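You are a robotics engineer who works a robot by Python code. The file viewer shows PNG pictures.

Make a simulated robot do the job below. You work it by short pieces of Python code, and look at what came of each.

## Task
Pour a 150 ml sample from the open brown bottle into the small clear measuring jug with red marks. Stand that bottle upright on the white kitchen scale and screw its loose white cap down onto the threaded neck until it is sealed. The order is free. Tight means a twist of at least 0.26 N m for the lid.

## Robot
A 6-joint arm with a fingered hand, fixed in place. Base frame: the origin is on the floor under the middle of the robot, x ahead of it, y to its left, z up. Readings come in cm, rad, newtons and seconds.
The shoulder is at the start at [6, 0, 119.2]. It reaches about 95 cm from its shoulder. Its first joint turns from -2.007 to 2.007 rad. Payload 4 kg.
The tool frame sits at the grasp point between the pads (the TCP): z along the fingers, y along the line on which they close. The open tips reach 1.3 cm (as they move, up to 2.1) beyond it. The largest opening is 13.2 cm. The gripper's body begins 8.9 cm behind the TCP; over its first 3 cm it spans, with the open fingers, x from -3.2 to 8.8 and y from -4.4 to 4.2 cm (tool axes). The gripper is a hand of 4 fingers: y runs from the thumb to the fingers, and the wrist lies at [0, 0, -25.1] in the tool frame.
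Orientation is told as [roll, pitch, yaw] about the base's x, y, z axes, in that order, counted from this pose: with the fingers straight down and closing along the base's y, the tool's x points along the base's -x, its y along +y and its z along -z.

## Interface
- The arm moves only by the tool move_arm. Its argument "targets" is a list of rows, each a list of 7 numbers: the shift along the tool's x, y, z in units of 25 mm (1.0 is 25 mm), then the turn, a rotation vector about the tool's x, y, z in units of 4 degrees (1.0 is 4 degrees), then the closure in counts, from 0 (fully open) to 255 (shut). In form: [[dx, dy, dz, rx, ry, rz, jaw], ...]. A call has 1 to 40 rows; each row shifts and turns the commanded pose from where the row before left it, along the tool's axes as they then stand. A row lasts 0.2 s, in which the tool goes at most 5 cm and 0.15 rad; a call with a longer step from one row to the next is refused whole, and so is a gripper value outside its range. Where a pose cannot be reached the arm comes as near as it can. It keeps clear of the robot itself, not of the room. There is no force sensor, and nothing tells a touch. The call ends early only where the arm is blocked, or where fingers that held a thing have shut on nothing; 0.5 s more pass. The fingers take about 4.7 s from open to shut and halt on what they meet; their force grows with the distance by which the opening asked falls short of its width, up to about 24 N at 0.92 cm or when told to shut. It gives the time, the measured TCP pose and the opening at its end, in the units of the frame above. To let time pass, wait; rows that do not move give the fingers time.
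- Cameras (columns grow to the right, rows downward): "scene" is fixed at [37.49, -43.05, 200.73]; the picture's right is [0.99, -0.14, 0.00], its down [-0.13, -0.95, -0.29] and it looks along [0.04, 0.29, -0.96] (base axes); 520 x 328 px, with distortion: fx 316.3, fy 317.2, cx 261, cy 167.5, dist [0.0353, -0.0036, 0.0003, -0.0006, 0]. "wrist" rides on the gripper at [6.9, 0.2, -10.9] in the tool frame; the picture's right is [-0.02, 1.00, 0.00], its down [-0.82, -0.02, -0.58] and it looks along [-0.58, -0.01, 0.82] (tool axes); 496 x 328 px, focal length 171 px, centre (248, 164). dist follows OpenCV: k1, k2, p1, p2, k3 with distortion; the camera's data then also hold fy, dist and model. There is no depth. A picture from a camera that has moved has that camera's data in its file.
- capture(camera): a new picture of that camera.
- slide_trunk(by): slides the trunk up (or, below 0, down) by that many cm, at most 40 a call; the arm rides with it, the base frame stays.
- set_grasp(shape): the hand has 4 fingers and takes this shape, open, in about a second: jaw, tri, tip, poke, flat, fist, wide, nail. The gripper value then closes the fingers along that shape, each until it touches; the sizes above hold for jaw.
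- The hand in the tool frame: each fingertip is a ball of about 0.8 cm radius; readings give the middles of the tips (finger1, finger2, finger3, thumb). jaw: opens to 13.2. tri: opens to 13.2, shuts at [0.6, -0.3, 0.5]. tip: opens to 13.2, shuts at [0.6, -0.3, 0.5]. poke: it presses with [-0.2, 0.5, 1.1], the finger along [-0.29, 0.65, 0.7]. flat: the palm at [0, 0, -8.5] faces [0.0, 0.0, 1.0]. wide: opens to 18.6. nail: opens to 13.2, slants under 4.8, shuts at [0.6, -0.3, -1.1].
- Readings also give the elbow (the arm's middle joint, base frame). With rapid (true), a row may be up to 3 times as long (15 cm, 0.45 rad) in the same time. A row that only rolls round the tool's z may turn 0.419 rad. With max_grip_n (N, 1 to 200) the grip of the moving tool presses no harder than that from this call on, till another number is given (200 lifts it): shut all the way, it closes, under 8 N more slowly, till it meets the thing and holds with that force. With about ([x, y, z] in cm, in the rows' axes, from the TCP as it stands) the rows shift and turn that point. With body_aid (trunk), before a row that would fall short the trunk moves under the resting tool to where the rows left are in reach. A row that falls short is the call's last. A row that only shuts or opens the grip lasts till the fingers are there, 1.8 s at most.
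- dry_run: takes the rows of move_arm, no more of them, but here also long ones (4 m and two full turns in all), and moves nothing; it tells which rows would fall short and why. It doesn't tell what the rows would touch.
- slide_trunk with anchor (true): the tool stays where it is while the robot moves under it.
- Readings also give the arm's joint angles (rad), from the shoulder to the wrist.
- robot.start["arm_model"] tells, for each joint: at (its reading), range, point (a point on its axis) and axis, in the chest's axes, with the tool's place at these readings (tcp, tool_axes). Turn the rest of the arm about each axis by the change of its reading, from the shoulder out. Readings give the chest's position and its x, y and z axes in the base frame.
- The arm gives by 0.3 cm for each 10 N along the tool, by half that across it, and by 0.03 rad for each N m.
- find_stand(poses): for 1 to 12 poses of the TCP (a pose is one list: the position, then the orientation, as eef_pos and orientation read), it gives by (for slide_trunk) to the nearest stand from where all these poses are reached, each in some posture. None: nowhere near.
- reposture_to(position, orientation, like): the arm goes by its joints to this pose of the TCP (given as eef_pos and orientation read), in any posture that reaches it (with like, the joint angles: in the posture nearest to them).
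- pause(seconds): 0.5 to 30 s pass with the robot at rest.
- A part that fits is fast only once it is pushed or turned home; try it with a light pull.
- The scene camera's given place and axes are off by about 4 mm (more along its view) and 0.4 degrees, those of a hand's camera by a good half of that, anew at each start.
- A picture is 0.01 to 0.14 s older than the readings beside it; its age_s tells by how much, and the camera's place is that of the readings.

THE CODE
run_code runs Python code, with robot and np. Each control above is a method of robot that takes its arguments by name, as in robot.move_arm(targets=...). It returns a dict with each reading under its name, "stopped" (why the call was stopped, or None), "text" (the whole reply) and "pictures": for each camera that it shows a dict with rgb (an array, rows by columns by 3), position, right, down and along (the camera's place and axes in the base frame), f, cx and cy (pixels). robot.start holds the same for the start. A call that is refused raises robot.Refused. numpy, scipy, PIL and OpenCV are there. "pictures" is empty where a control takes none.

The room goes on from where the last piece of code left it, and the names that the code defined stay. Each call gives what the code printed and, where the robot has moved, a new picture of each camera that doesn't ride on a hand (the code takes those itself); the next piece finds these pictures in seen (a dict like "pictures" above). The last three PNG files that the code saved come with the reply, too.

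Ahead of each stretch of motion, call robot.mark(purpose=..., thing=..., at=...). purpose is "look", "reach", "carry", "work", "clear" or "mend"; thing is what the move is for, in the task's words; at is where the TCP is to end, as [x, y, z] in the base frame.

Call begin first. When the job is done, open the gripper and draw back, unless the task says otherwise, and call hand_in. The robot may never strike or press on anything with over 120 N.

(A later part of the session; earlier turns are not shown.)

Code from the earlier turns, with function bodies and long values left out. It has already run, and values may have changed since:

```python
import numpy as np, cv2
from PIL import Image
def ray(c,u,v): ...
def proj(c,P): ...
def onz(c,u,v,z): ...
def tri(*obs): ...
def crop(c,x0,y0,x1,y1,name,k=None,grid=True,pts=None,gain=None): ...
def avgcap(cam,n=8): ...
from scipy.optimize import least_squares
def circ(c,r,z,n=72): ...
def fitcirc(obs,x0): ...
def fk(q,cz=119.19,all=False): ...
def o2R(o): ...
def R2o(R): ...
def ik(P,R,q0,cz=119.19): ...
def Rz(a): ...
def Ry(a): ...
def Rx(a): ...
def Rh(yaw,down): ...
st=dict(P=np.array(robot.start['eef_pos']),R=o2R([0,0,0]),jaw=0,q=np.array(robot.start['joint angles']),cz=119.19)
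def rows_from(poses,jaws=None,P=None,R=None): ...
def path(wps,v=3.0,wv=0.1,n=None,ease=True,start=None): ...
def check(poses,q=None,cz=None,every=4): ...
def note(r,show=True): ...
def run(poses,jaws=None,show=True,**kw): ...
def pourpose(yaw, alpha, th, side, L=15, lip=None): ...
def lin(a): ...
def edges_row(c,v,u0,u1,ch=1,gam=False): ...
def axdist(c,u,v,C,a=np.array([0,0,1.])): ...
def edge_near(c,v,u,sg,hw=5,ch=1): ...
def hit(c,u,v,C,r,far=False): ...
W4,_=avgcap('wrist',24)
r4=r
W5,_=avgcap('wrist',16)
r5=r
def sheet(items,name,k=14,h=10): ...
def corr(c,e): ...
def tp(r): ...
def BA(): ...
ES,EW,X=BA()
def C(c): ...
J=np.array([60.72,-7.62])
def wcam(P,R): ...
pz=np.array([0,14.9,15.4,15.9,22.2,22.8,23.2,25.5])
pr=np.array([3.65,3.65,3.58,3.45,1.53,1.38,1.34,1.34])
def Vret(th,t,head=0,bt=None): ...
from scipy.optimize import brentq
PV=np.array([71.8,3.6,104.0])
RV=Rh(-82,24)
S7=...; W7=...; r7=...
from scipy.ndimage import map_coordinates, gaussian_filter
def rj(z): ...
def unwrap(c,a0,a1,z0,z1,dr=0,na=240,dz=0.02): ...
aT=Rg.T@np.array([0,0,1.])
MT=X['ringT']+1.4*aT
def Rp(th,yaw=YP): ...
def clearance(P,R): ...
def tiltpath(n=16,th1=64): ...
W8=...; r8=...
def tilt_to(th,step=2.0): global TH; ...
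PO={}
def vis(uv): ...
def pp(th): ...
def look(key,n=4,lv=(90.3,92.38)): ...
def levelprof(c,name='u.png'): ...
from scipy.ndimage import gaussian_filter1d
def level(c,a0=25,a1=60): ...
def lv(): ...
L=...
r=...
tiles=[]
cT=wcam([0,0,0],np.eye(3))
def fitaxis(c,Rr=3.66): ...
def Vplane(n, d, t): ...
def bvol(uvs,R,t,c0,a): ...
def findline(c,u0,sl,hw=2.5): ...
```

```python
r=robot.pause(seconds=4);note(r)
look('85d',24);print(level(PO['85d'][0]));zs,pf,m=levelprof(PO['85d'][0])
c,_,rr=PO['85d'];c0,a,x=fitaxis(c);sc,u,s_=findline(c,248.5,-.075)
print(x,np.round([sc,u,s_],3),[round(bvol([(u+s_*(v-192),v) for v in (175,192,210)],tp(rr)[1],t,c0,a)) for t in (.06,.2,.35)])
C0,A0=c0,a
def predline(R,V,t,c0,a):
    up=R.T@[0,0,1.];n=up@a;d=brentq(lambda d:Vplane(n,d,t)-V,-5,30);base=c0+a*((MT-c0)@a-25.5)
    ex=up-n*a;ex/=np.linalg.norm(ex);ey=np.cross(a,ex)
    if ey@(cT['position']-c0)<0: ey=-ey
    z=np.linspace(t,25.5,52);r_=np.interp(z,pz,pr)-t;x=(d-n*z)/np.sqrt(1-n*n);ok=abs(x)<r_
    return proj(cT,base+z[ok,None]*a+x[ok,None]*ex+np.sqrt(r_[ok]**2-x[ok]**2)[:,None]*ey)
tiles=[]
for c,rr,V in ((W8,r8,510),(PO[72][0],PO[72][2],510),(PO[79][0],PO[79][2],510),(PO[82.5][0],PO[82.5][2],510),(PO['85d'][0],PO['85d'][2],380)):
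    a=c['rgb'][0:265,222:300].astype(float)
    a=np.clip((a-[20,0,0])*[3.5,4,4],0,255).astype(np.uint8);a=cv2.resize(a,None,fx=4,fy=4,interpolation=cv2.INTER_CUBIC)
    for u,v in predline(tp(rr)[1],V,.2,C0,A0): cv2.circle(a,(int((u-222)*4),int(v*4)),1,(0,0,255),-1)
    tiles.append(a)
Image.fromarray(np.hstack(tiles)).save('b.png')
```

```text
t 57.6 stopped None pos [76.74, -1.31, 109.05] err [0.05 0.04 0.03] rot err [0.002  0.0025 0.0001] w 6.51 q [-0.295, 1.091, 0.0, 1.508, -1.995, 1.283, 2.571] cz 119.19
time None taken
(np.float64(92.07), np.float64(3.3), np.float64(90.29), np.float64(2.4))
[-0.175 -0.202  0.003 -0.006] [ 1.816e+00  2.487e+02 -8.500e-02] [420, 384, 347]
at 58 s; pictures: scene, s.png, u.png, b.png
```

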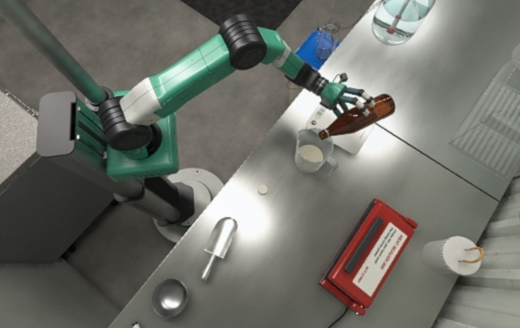

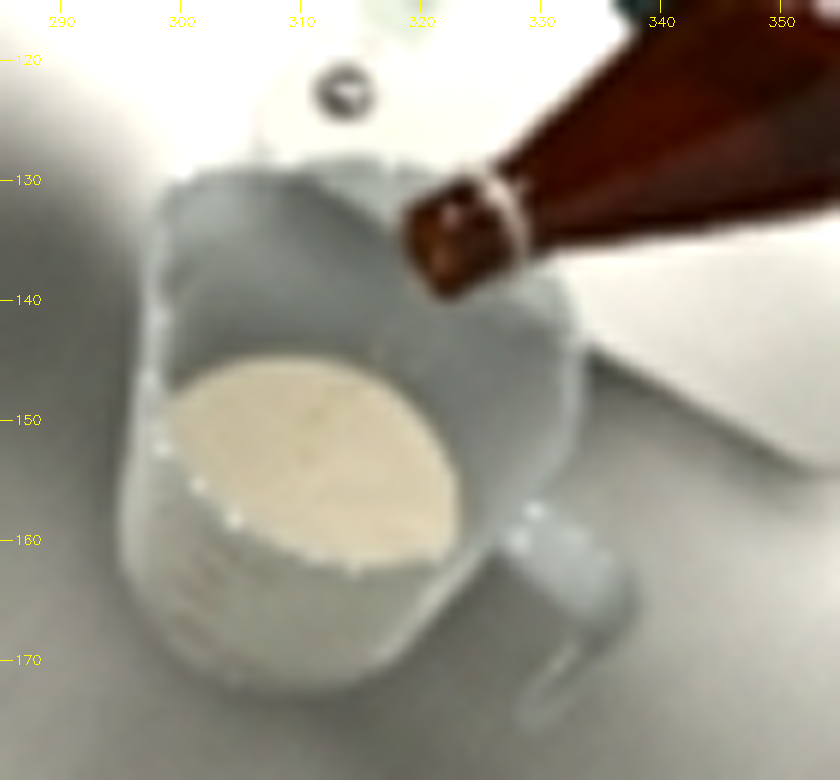

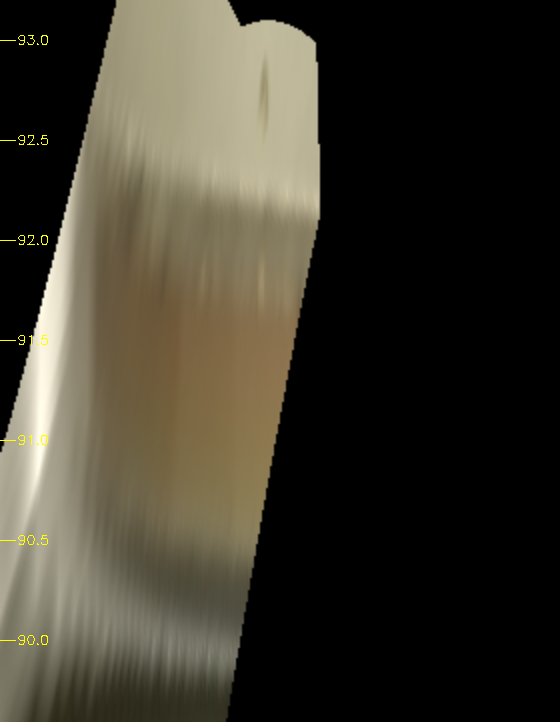

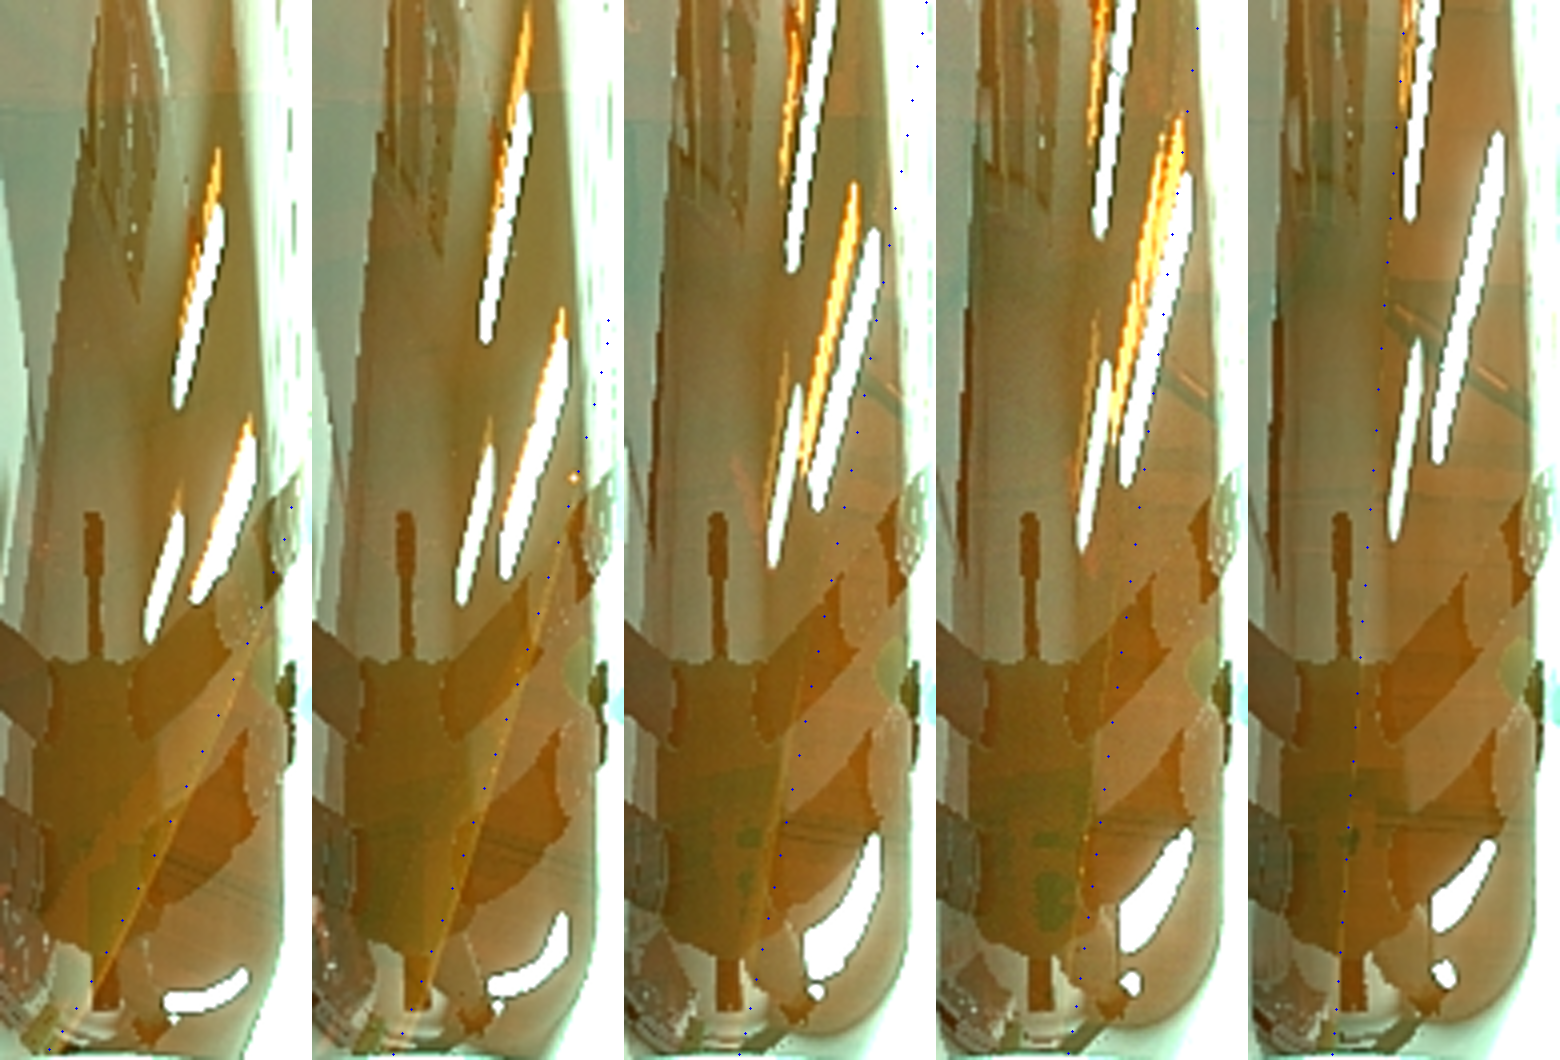

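```python
r=tilt_to(86.1,0.55);print(lv())
for i in range(16):
    r=robot.pause(seconds=0.5);L=lv();print(r['time'],L)
    if L[0]-L[2]>2.05 or L[0]>92.40 or L[1]<2: break
r=tilt_to(70,2.5)
r=robot.pause(seconds=0.8);note(r)
look('70b',24);print(level(PO['70b'][0]));zs,pf,m=levelprof(PO['70b'][0])
c,_,rr=PO['70b'];c0,a,x=fitaxis(c);print(x)
pl=predline(tp(rr)[1],370,.2,c0,a);u0=np.interp(192,pl[:,1],pl[:,0]);sl=(np.interp(220,pl[:,1],pl[:,0])-np.interp(180,pl[:,1],pl[:,0]))/40
sc,u,s_=findline(c,u0,sl,6)
print(np.round([sc,u,s_,u0,sl],3),[round(bvol([(u+s_*(v-192),v) for v in (175,192,210)],tp(rr)[1],t,c0,a)) for t in (.06,.2,.35)])
im=np.clip((c['rgb'][0:265,190:300]-[20,0,0])*[3.5,4,4],0,255).astype(np.uint8);im=cv2.resize(im,None,fx=4,fy=4,interpolation=cv2.INTER_CUBIC)
for u,v in pl: cv2.circle(im,(int((u-190)*4),int(v*4)),1,(0,0,255),-1)
Image.fromarray(im).save('b.png')
crop(c,0,200,120,328,'w.png',k=9,gain=(60,200))
```

```text
t 62.6 stopped None pos [76.64, -1.39, 109.46] err [-0.07 -0.05  0.13] rot err [ 0.0009 -0.0022  0.0019] w 6.51 q [-0.297, 1.089, 0.0, 1.51, -2.0, 1.293, 2.592] cz 119.19
meas tilt 86.24
(np.float64(92.03), np.float64(5.0), np.float64(90.13), np.float64(1.8))
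63.2 (np.float64(92.11), np.float64(1.2), np.float64(90.15), np.float64(1.6))
t 64.9 stopped None pos [76.42, -1.41, 103.87] err [-0.11  0.    0.04] rot err [ 0.0003  0.0021 -0.0004] w 6.51 q [-0.298, 1.155, 0.0, 1.464, -1.927, 1.213, 2.327] cz 119.19
meas tilt 69.89
t 65.7 stopped None pos [76.43, -1.42, 103.86] err [-0.1  -0.01  0.03] rot err [0.0004 0.0007 0.0009] w 6.51 q [-0.298, 1.154, 0.0, 1.464, -1.929, 1.211, 2.328] cz 119.19
time None taken
(np.float64(92.01), np.float64(1.3), np.float64(90.11), np.float64(1.1))
[-0.167 -0.233  0.006 -0.012]
[  4.784 243.821  -0.36  239.821  -0.35 ] [426, 391, 354]
at 66 s; pictures: scene, u.png, b.png, w.png
```

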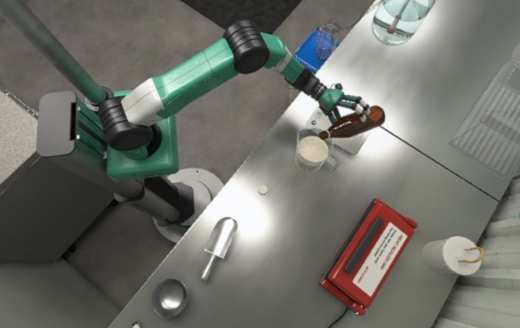

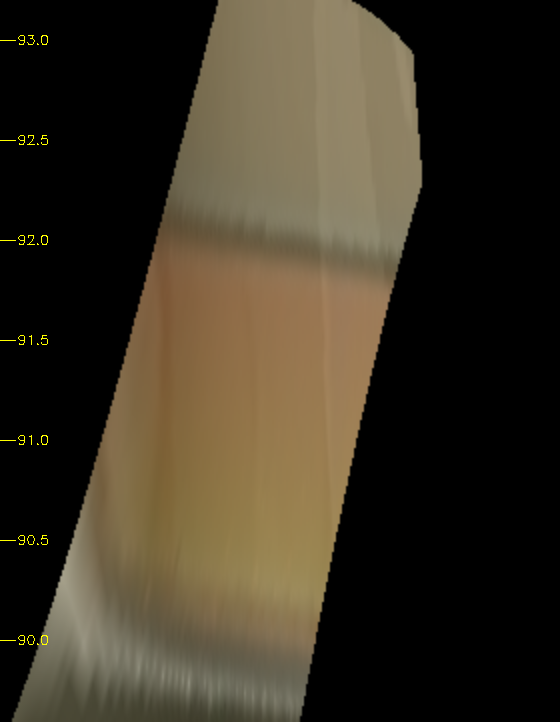

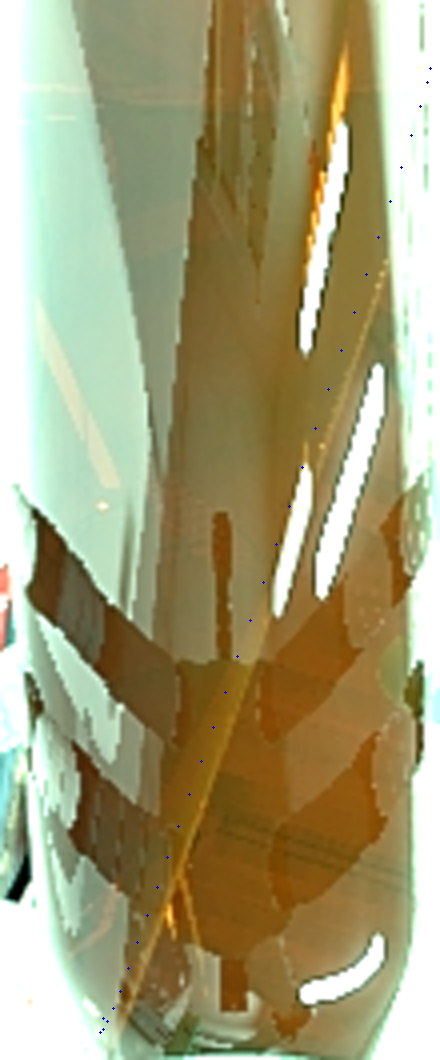

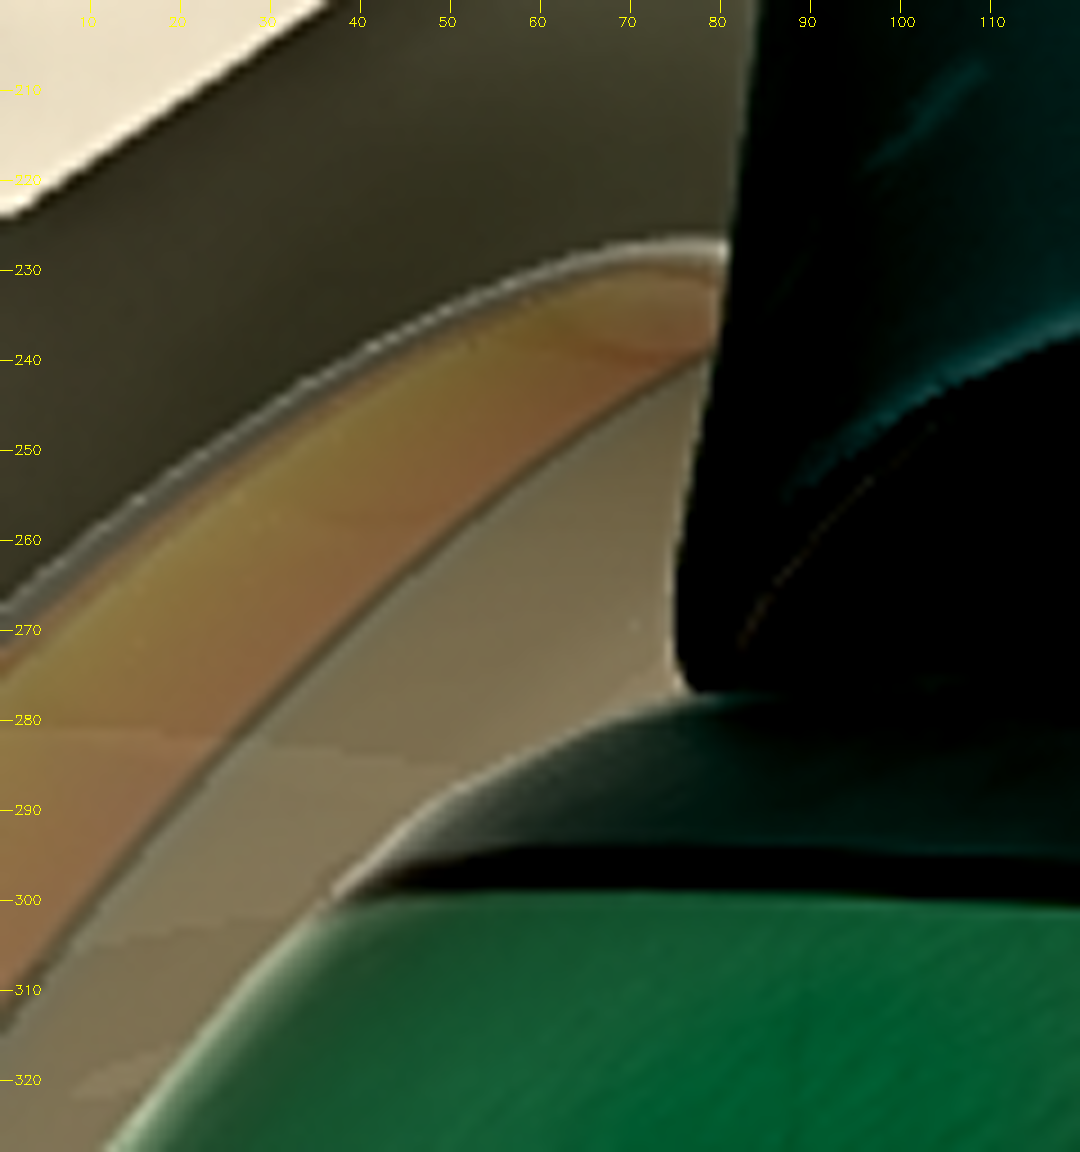

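```python
def level2(c,a0=22,a1=60,dr=0.1,show=False):
    c=C(c);zs=np.arange(89.4,93.3,0.02);A=np.radians(np.arange(a0,a1,.7))
    AA,Z=np.meshgrid(A,zs);R_=rj(Z)+dr
    uv=proj(c,np.stack([J[0]+R_*np.cos(AA),J[1]+R_*np.sin(AA),Z],-1).reshape(-1,3));m=(vis(uv+[2,2])&(uv[:,0]>1)).reshape(Z.shape)
    U=[map_coordinates(c['rgb'][...,k].astype(float),[uv[:,1]-.5,uv[:,0]-.5],order=1,mode='nearest').reshape(Z.shape) for k in (0,1)]
    mm=m[1:]&m[:-1];zc=zs[1:]-.01
    def G(V): return gaussian_filter1d((np.diff(V,axis=0)*mm).sum(1)/np.maximum(mm.sum(1),6),2)
    g=G(U[0]);gc=G(U[0]-U[1])
    i=np.argmin(gc*(zc>91));k=np.argmin(g*(abs(zc-zc[i])<.2));j=np.argmax(g*(zc<90.15))
    return np.round([zc[i],gc[i],zc[k],zc[j]],2)
for k in (72,79,'85d','70b'): print(k,level2(PO[k][0]))
Sx=PO['70b'][1]
pts=np.vstack([proj(C(Sx),circ(J,rj(z)-.05,z,40)) for z in (92,94,104.4)])
crop(Sx,285,115,355,180,'s.png',k=16,gain=(20,220),pts=pts)
```

```text
72 [ 9.301e+01 -1.000e-02  8.941e+01  8.985e+01]
79 [ 9.101e+01 -2.000e-02  8.941e+01  9.001e+01]
85d [91.89 -0.43 91.69 90.03]
70b [92.05 -1.05 92.01 89.79]
at 66 s; pictures: s.png
```

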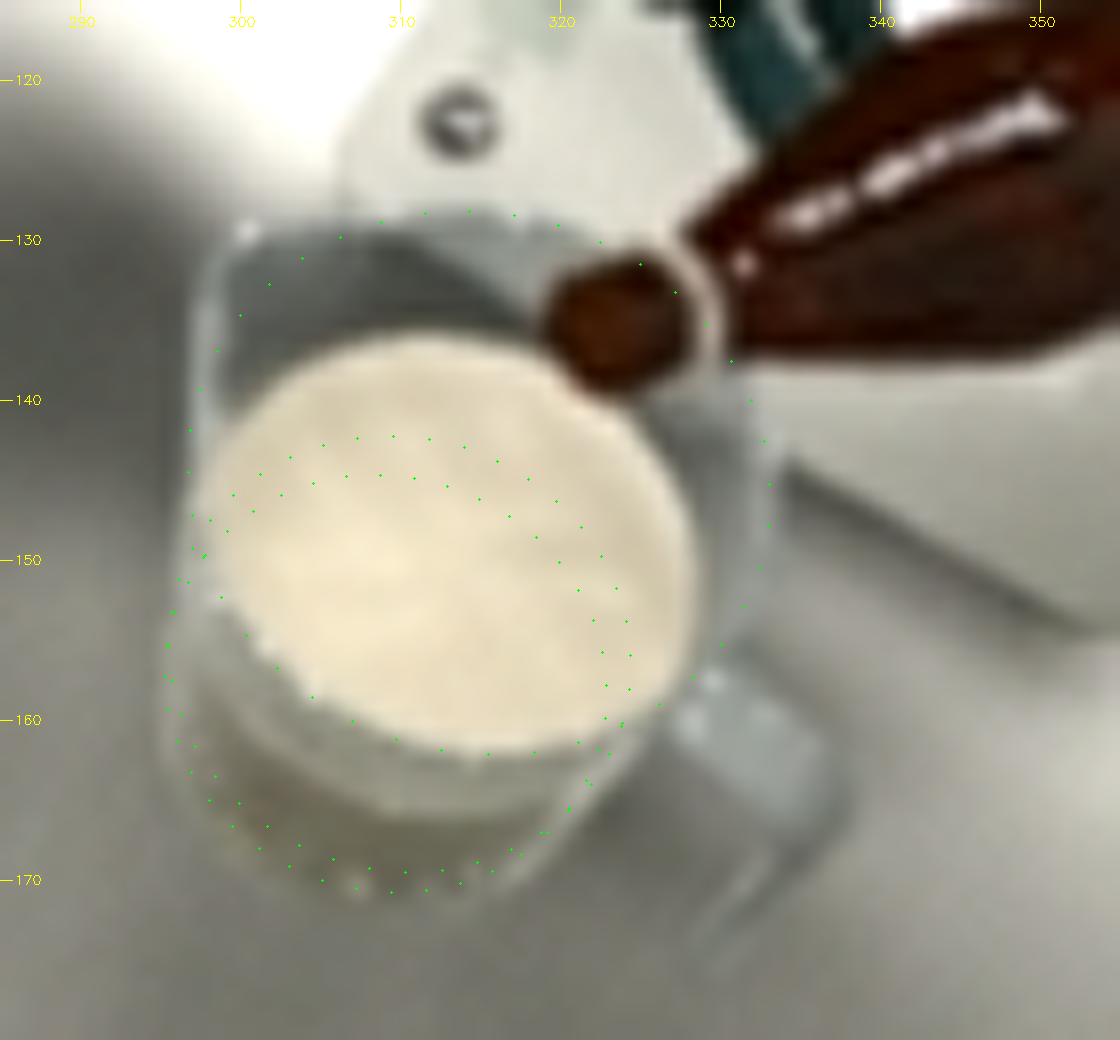

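```python
r=tilt_to(86.3,2.4)
Rm=st['mR'];u=247.;rec=[];t0=r['time'];FR=[]
for i in range(14):
    c=robot.capture(camera='wrist')['pictures']['wrist'];c2=robot.capture(camera='wrist')['pictures']['wrist'];c=dict(c);c['rgb']=(c['rgb'].astype(float)+c2['rgb'])/2;FR.append(c)
    sc,u,s_=findline(c,u-.3,-.06,2.0 if i==0 else 1.0);V=bvol([(u,192)],Rm,.2,C0,A0);L=level2(c)
    rec.append((r['time']-t0,V,L[0]))
    dV=[rec[0][1]-V,(L[0]-rec[0][2])*74,42*(1-np.exp(-rec[-1][0]/7))]
    print(round(rec[-1][0],1),round(sc,1),round(u,1),round(V),L,np.round(dV,1))
    if np.median(dV)>=16.5 or rec[-1][0]>5.5: break
    r=robot.pause(seconds=0.5)
back=[pp(t) for t in (83.5,80,76,72,68,64)]+tiltpath()[::-1][3:]+[(PV,RV)]
print(min(min(clearance(*p)) for p in back) if False else '')
r=run(back);TH=0
r=robot.pause(seconds=0.5);note(r)
W9,_=avgcap('wrist',32);r9=r;S9,_=avgcap('scene',8)
crop(W9,0,0,496,328,'w.png',k=3,gain=(0,200))
crop(W9,60,0,200,140,'w2.png',gain=(40,200),pts=np.vstack([proj(C(W9),circ(J,4.95,z,60)) for z in (92.38,)]))
crop(S9,280,60,380,185,'s.png')
```

```text
t 67.5 stopped None pos [76.67, -1.31, 109.4] err [-0.04  0.03  0.02] rot err [0.0024 0.0025 0.0008] w 6.51 q [-0.297, 1.091, 0.0, 1.51, -2.002, 1.292, 2.594] cz 119.19
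meas tilt 86.22
0.0 6.0 248.0 377 [92.03 -0.85 92.03 89.75] [0. 0. 0.]
0.5 6.0 247.3 372 [92.37 -0.81 92.37 90.07] [ 5.6 25.2  2.9]
1.1 5.6 246.4 364 [92.43 -0.82 92.43 90.07] [12.7 29.6  6.1]
1.6 2.8 246.9 368 [92.43 -0.8  92.41 90.07] [ 8.8 29.6  8.6]
2.2 5.8 246.0 361 [92.49 -0.79 92.49 90.07] [15.9 34.  11.3]
2.7 6.0 246.0 361 [92.51 -0.82 92.49 90.05] [15.9 35.5 13.4]
3.3 5.8 245.6 358 [92.53 -0.76 92.51 90.05] [19.1 37.  15.8]

t 75.3 stopped None pos [71.66, 3.58, 104.1] err [-0.14 -0.02  0.1 ] rot err [0.0024 0.0036 0.0019] w 6.47 q [-0.398, 1.37, 0.0, 0.625, -1.082, 1.616, 0.487] cz 119.24
t 75.8 stopped None pos [71.88, 3.67, 104.02] err [0.08 0.07 0.02] rot err [0.0006 0.0021 0.0006] w 6.47 q [-0.398, 1.372, 0.0, 0.621, -1.084, 1.616, 0.487] cz 119.24
at 76 s; pictures: scene, w.png, w2.png, s.png
```

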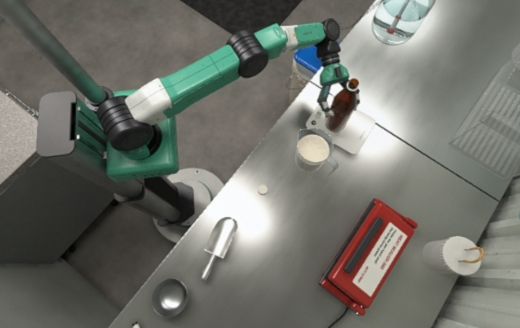

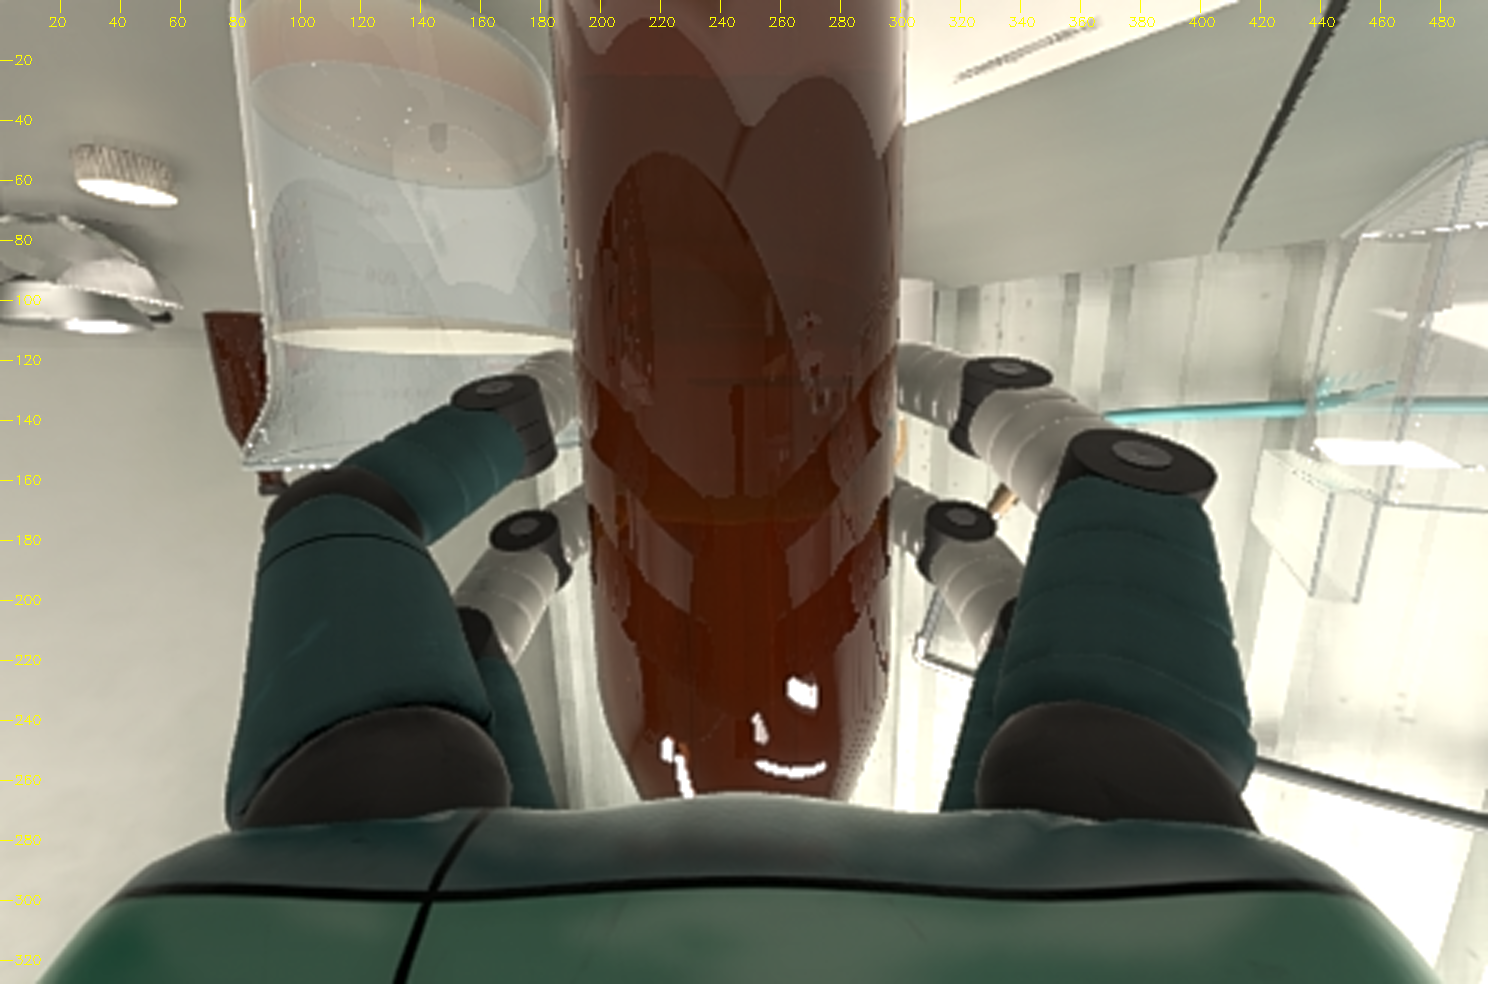

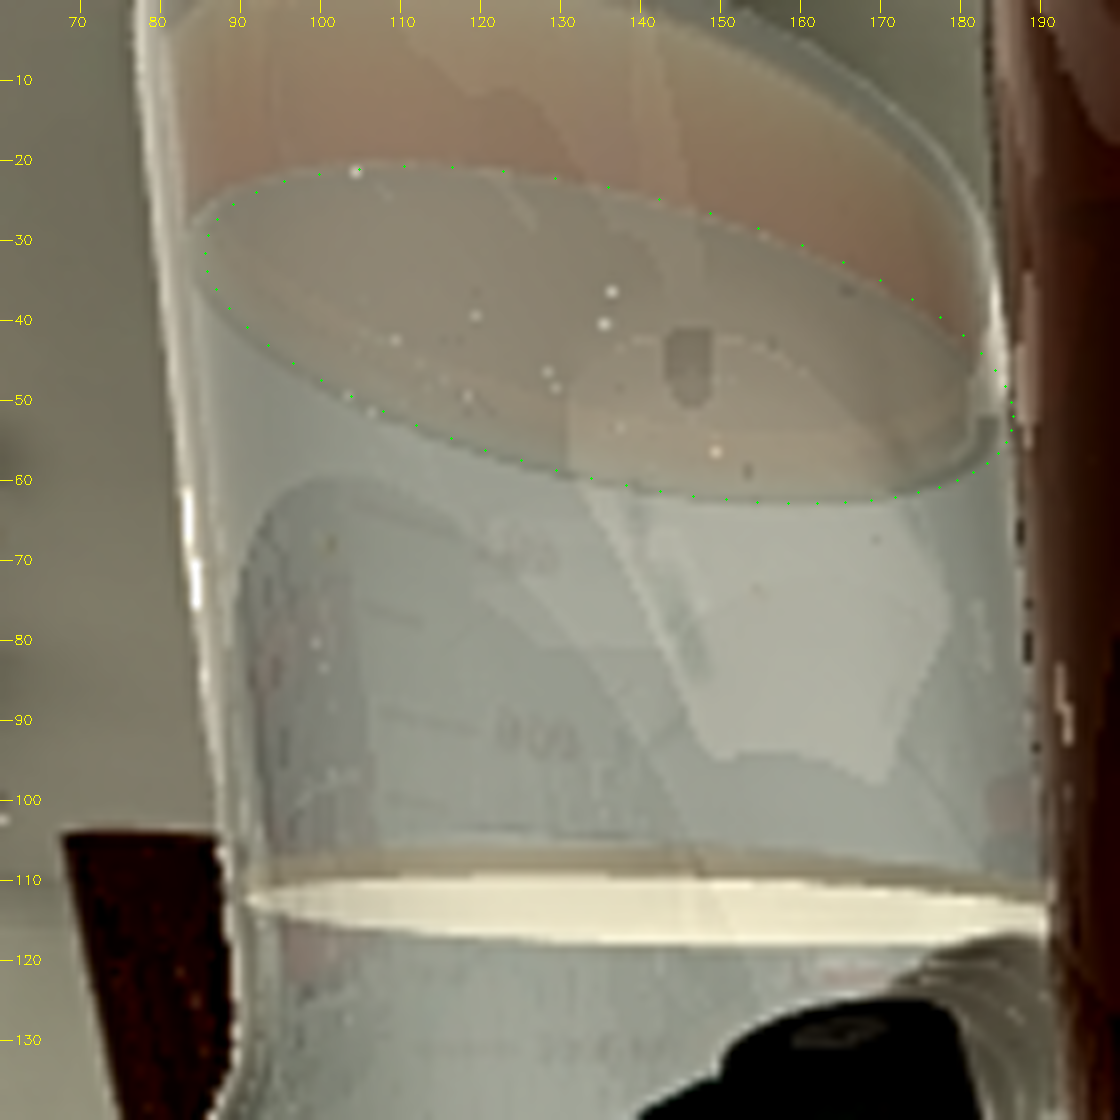

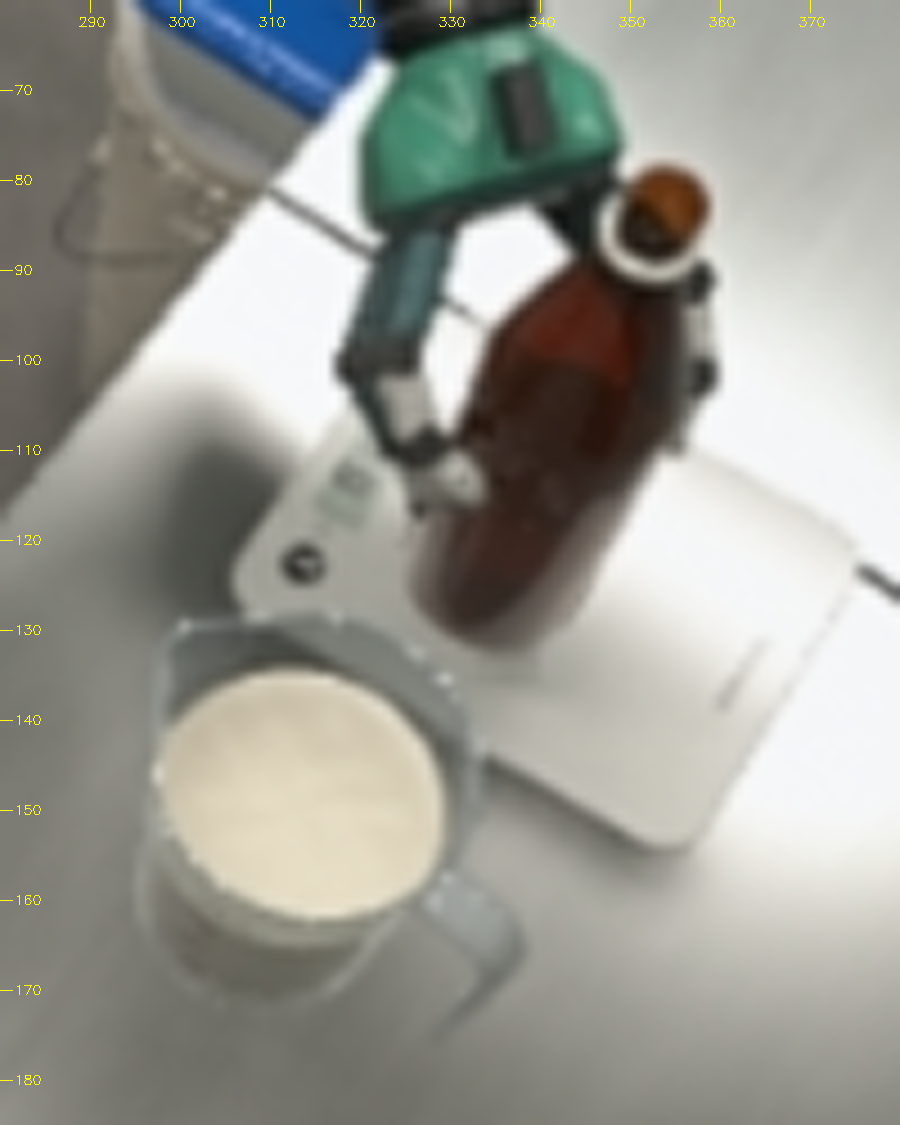

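```python
c0,a,x=fitaxis(W9);print(x)
col=W9['rgb'][160:185,236:242].mean(1);print(np.c_[np.arange(160,185)+.5,col.round(1)])
for v in (173.5,174.5): print(v,[round(V0-bvol([(245,v)],tp(r9)[1],t,c0,a)) for t,V0 in ((.06,554),(.2,510),(.35,465))])
c9=C(W9)
print('near',[hit(c9,u,v,J,4.95)[2].round(2) for u,v in [(110,20.3),(125,21.3),(140,24.2),(155,28.8)]],'far',[hit(c9,u,v,J,4.95,True)[2].round(2) for u,v in [(112,53.3),(125,57.5),(140,60.8),(155,62.5)]])
print('marks',[hit(c9,u,v,J,rj(z),True)[2].round(2) for u,v,z in [(110,64.7,93.7),(109,76.9,95.2),(114,90,96.7)]])
crop(W9,190,140,310,200,'w.png',gain=(0,90))
P9,R9=tp(r9);print('axis in base',R9@a,'ring pred',proj(C(S9),P9+R9@X['ringT']),proj(C(S7),tp(r7)[0]+tp(r7)[1]@X['ringT']))
```

```text
[-0.174 -0.36  -0.002 -0.028]
[[160.5  58.1  31.7  20.2]
 [161.5  57.6  31.8  20.2]
 [162.5  57.5  32.   20.2]
 [163.5  57.8  32.4  20.3]
 [164.5  58.7  32.9  20. ]
 [165.5  56.6  29.7  15.2]
 [166.5  50.6  22.4   6.1]
 [167.5  51.3  22.4   4.7]
 [168.5  52.   22.7   4.4]
 [169.5  52.6  23.    4.3]
 [170.5  53.4  23.5   4.4]
 [171.5  53.7  23.2   3.7]
 [172.5  54.4  22.9   3.1]
 [173.5  57.6  24.2   4.5]
 [174.5  59.8  24.8   6. ]
 [175.5  54.2  18.5   1.5]
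 [176.5  55.   18.8   3. ]
 [177.5  55.2  18.8   3.4]
 [178.5  54.7  18.1   2.7]
 [179.5  55.   18.4   2.8]
 [180.5  55.1  18.6   3. ]
 [181.5  55.1  18.4   2.8]
 [182.5  55.3  18.7   3.1]
 [183.5  55.2  18.7   3. ]
 [184.5  55.6  19.1   3.4]]
173.5 [150, 141, 131]
174.5 [148, 139, 129]
near [np.float64(92.33), np.float64(92.35), np.float64(92.37), np.float64(92.39)] far [np.float64(92.4), np.float64(92.37), np.float64(92.35), np.float64(92.34)]
marks [np.float64(93.81), np.float64(95.32), np.float64(96.77)]
axis in base [-0.00384186  0.02636199  0.99964508] ring pred [[353.10556973  85.86317703]] [[352.57962985  86.01125979]]
at 76 s; pictures: w.png
```

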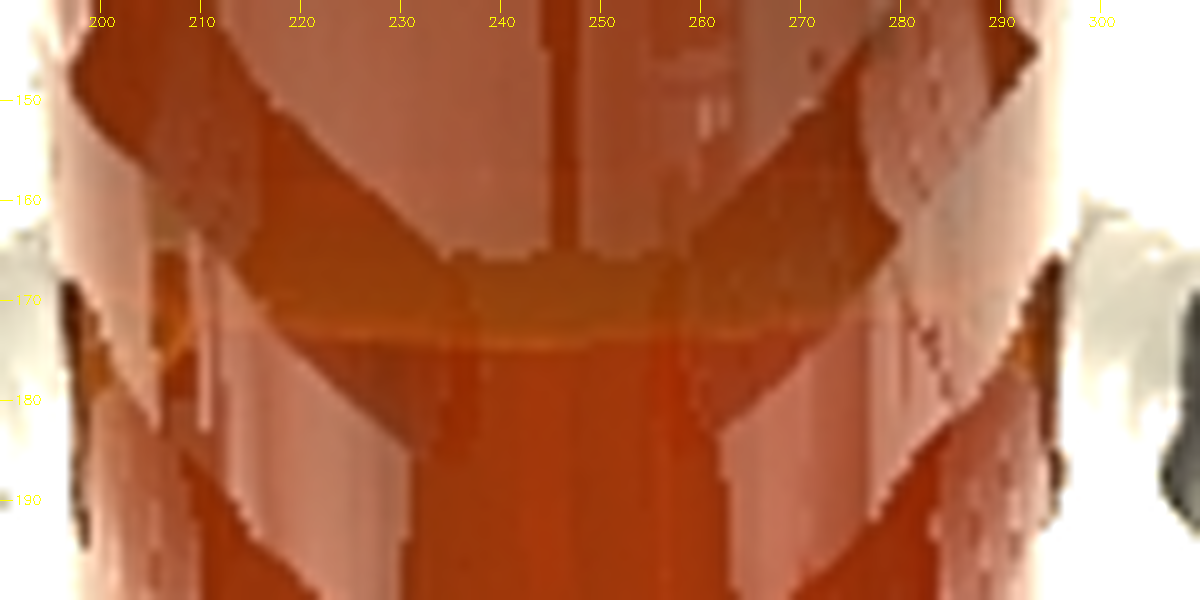

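```python
PS=np.array([72.0,3.4,101.3]);RS=Rh(-80,24.3)
robot.mark(purpose='carry',thing='brown bottle onto the white kitchen scale',at=PS.tolist())
ps=path([(PS+[0,0,.6],RS)],v=0.8)+[(PS+[0,0,.3],RS),(PS,RS)]
r=run(ps);print(r['fingertips'])
W10,_=avgcap('wrist',16);r10=r;S10,_=avgcap('scene',8)
crop(W10,0,0,496,328,'w.png',k=3,gain=(0,200))
crop(S10,295,65,375,145,'s.png')
```

```text
t 77.6 stopped None pos [71.96, 3.39, 101.37] err [-0.04 -0.01  0.07] rot err [-0.0004  0.0003 -0.0016] w 6.47 q [-0.396, 1.386, 0.0, 0.679, -1.096, 1.552, 0.538] cz 119.24
[[1.79, 3.77, 0.52], [-1.77, 3.65, 0.55], [-1.79, -4.11, 0.55], [1.94, -4.29, 0.48]]
at 78 s; pictures: scene, w.png, s.png
```

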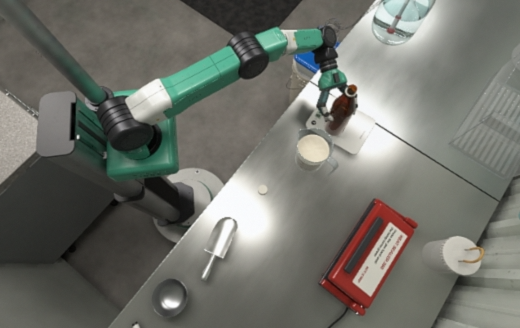

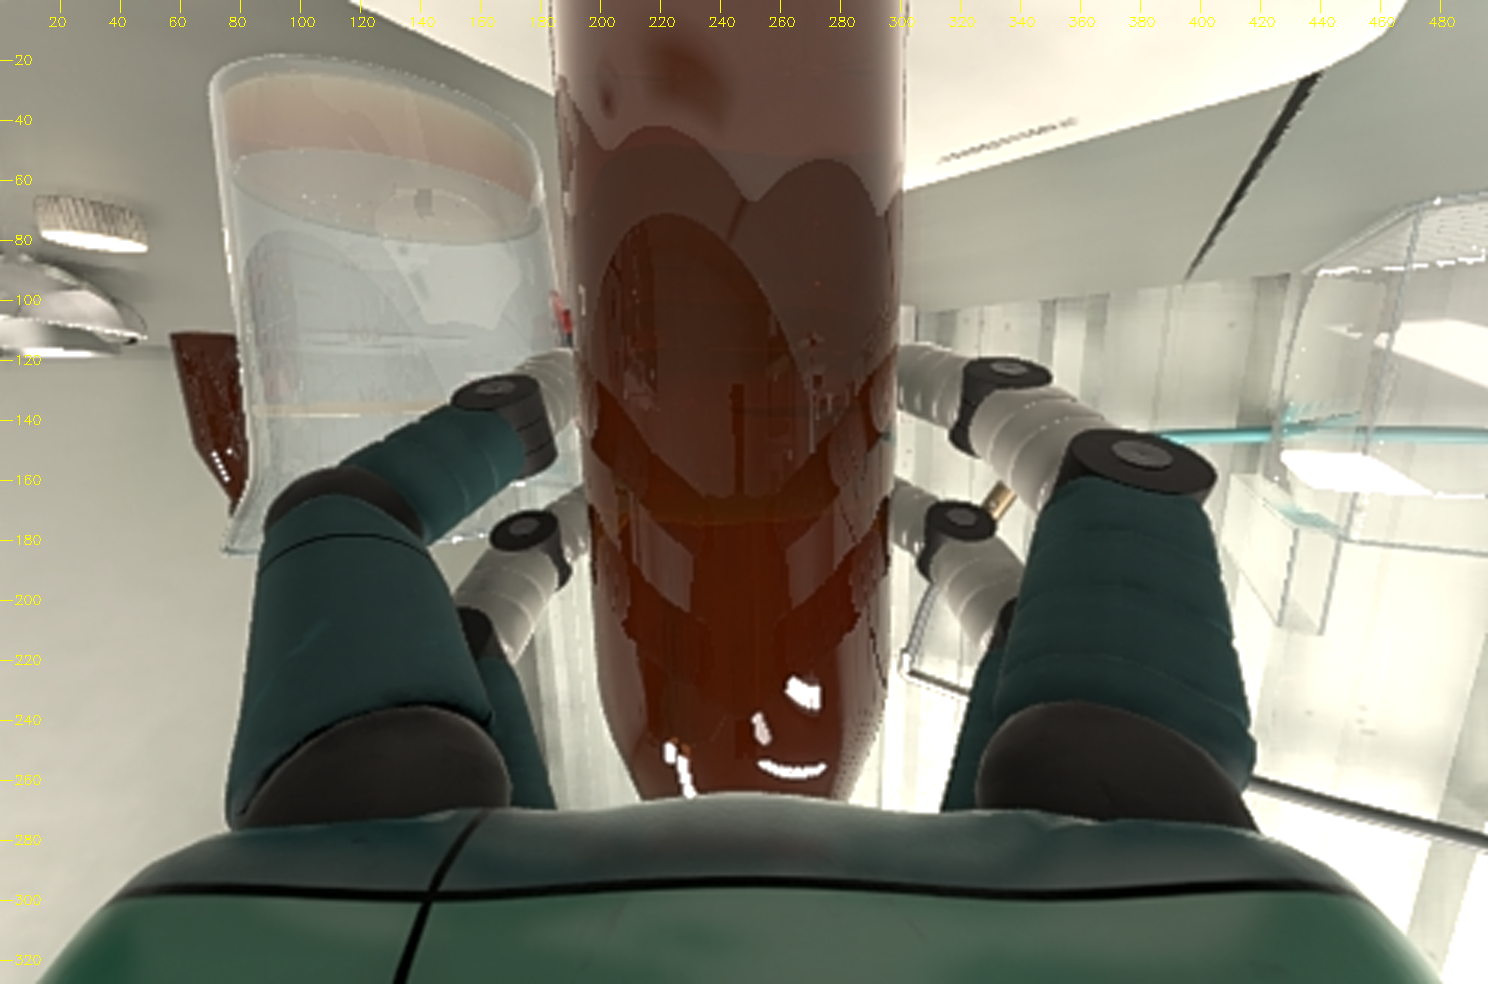

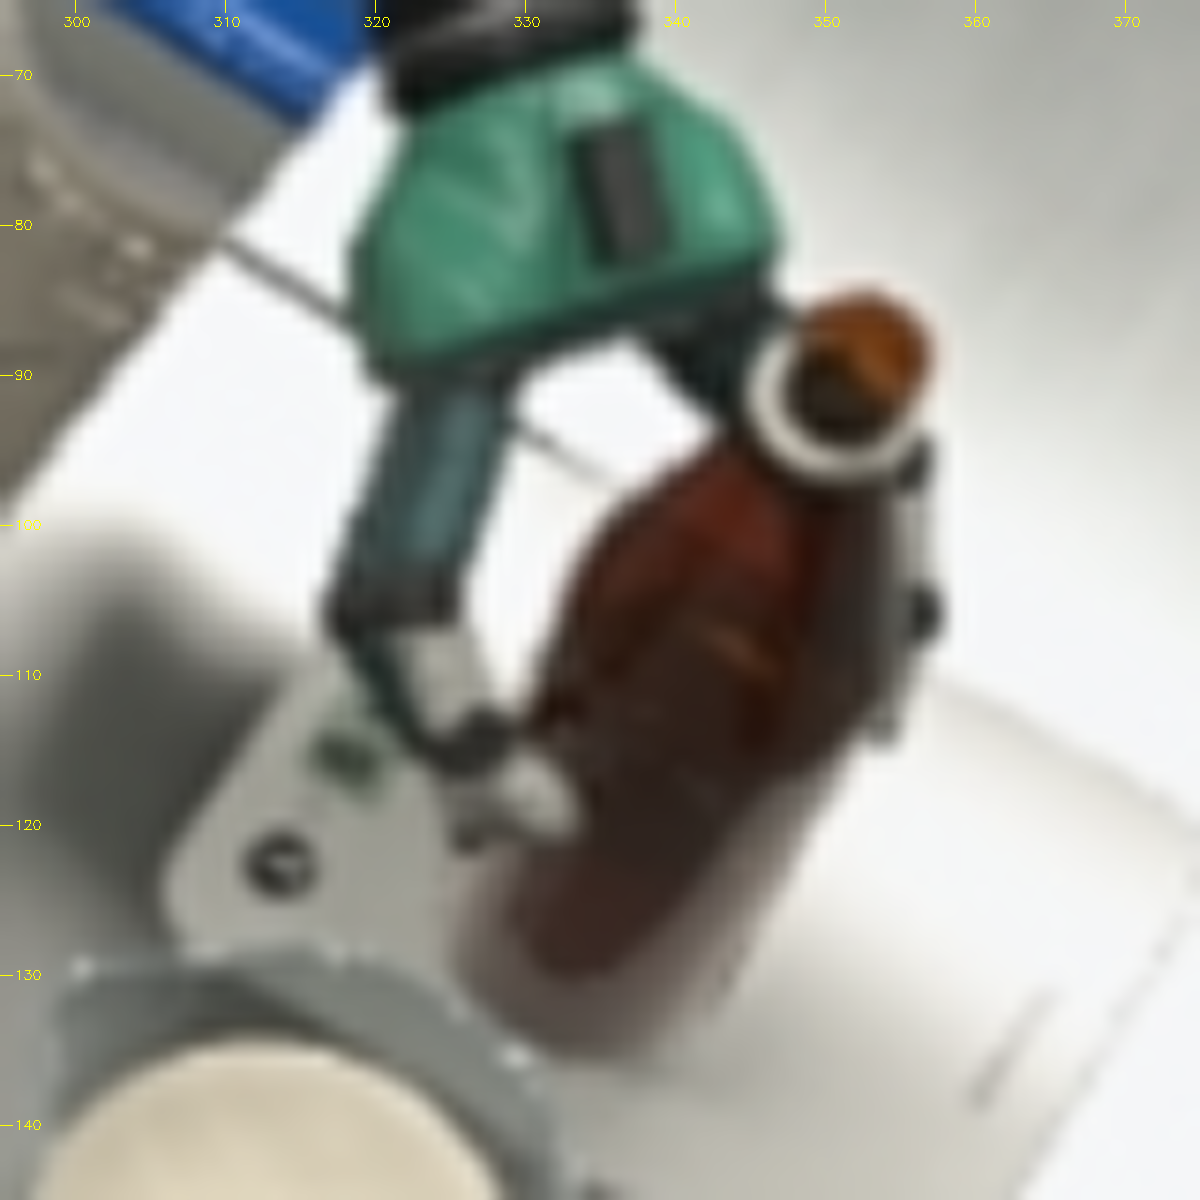

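```python
W10,_=avgcap('wrist',64);c10=C(W10)
def edgecol(c,u,v,f,hw=3):
    col=f(c['rgb'][:,u-1:u+2].mean(1));g=np.abs(np.diff(col));v=int(v);i=v-hw+np.argmax(g[v-hw:v+hw]);k=np.arange(i-1,i+2);return (g[k]*(k+1)).sum()/g[k].sum()
ring=proj(c10,circ(J,4.95,92.36,360));cen=proj(c10,np.r_[J,92.36])[0];dist=np.linalg.norm(circ(J,4.95,92.36,360)-c10['position'],axis=1)
E=[]
for u in range(86,172,5):
    idx=np.where(abs(ring[:,0]-u-.5)<.7)[0];vs=ring[idx,1]
    E+=[(u+.5,edgecol(c10,u,vs.min(),lambda a:a[:,0]-a[:,2])),(u+.5,edgecol(c10,u,vs.max(),lambda a:a[:,2]))]
rr=least_squares(lambda p:[np.linalg.norm(onz(c10,u,v,p[0])[:2]-J)-p[1] for u,v in E],[92.4,4.95],loss='soft_l1',f_scale=.1);print(rr.x,np.round(rr.fun,2))
U=unwrap(c10,-175,-95,89.5,100,dr=0.2,na=420,dz=0.0125)
hp=U-gaussian_filter(U,(25,25,0));im=np.clip(128+hp*10,0,255).astype(np.uint8)
for z in np.arange(90,100,.5): y=int((100-z)/.0125);cv2.line(im,(0,y),(15,y),(255,255,0));cv2.putText(im,str(z),(380,y+4),0,.45,(255,255,0))
Image.fromarray(im).save('u.png')
crop(W10,60,10,190,130,'w.png',gain=(70,180),pts=E)
```

```text
[92.35496576  5.06615709] [ 0.04  0.01  0.09  0.01  0.03  0.07 -0.01  0.21  0.01 -0.03  0.02 -0.1
  0.07  0.03  0.01 -0.08 -0.06 -0.07  0.05 -0.03  0.02  0.23  0.02 -0.04
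  0.02 -0.01 -0.08  0.18 -0.02  0.13 -0.12 -0.08 -0.12 -0.04 -0.05 -0.11]
at 78 s; pictures: u.png, w.png
```

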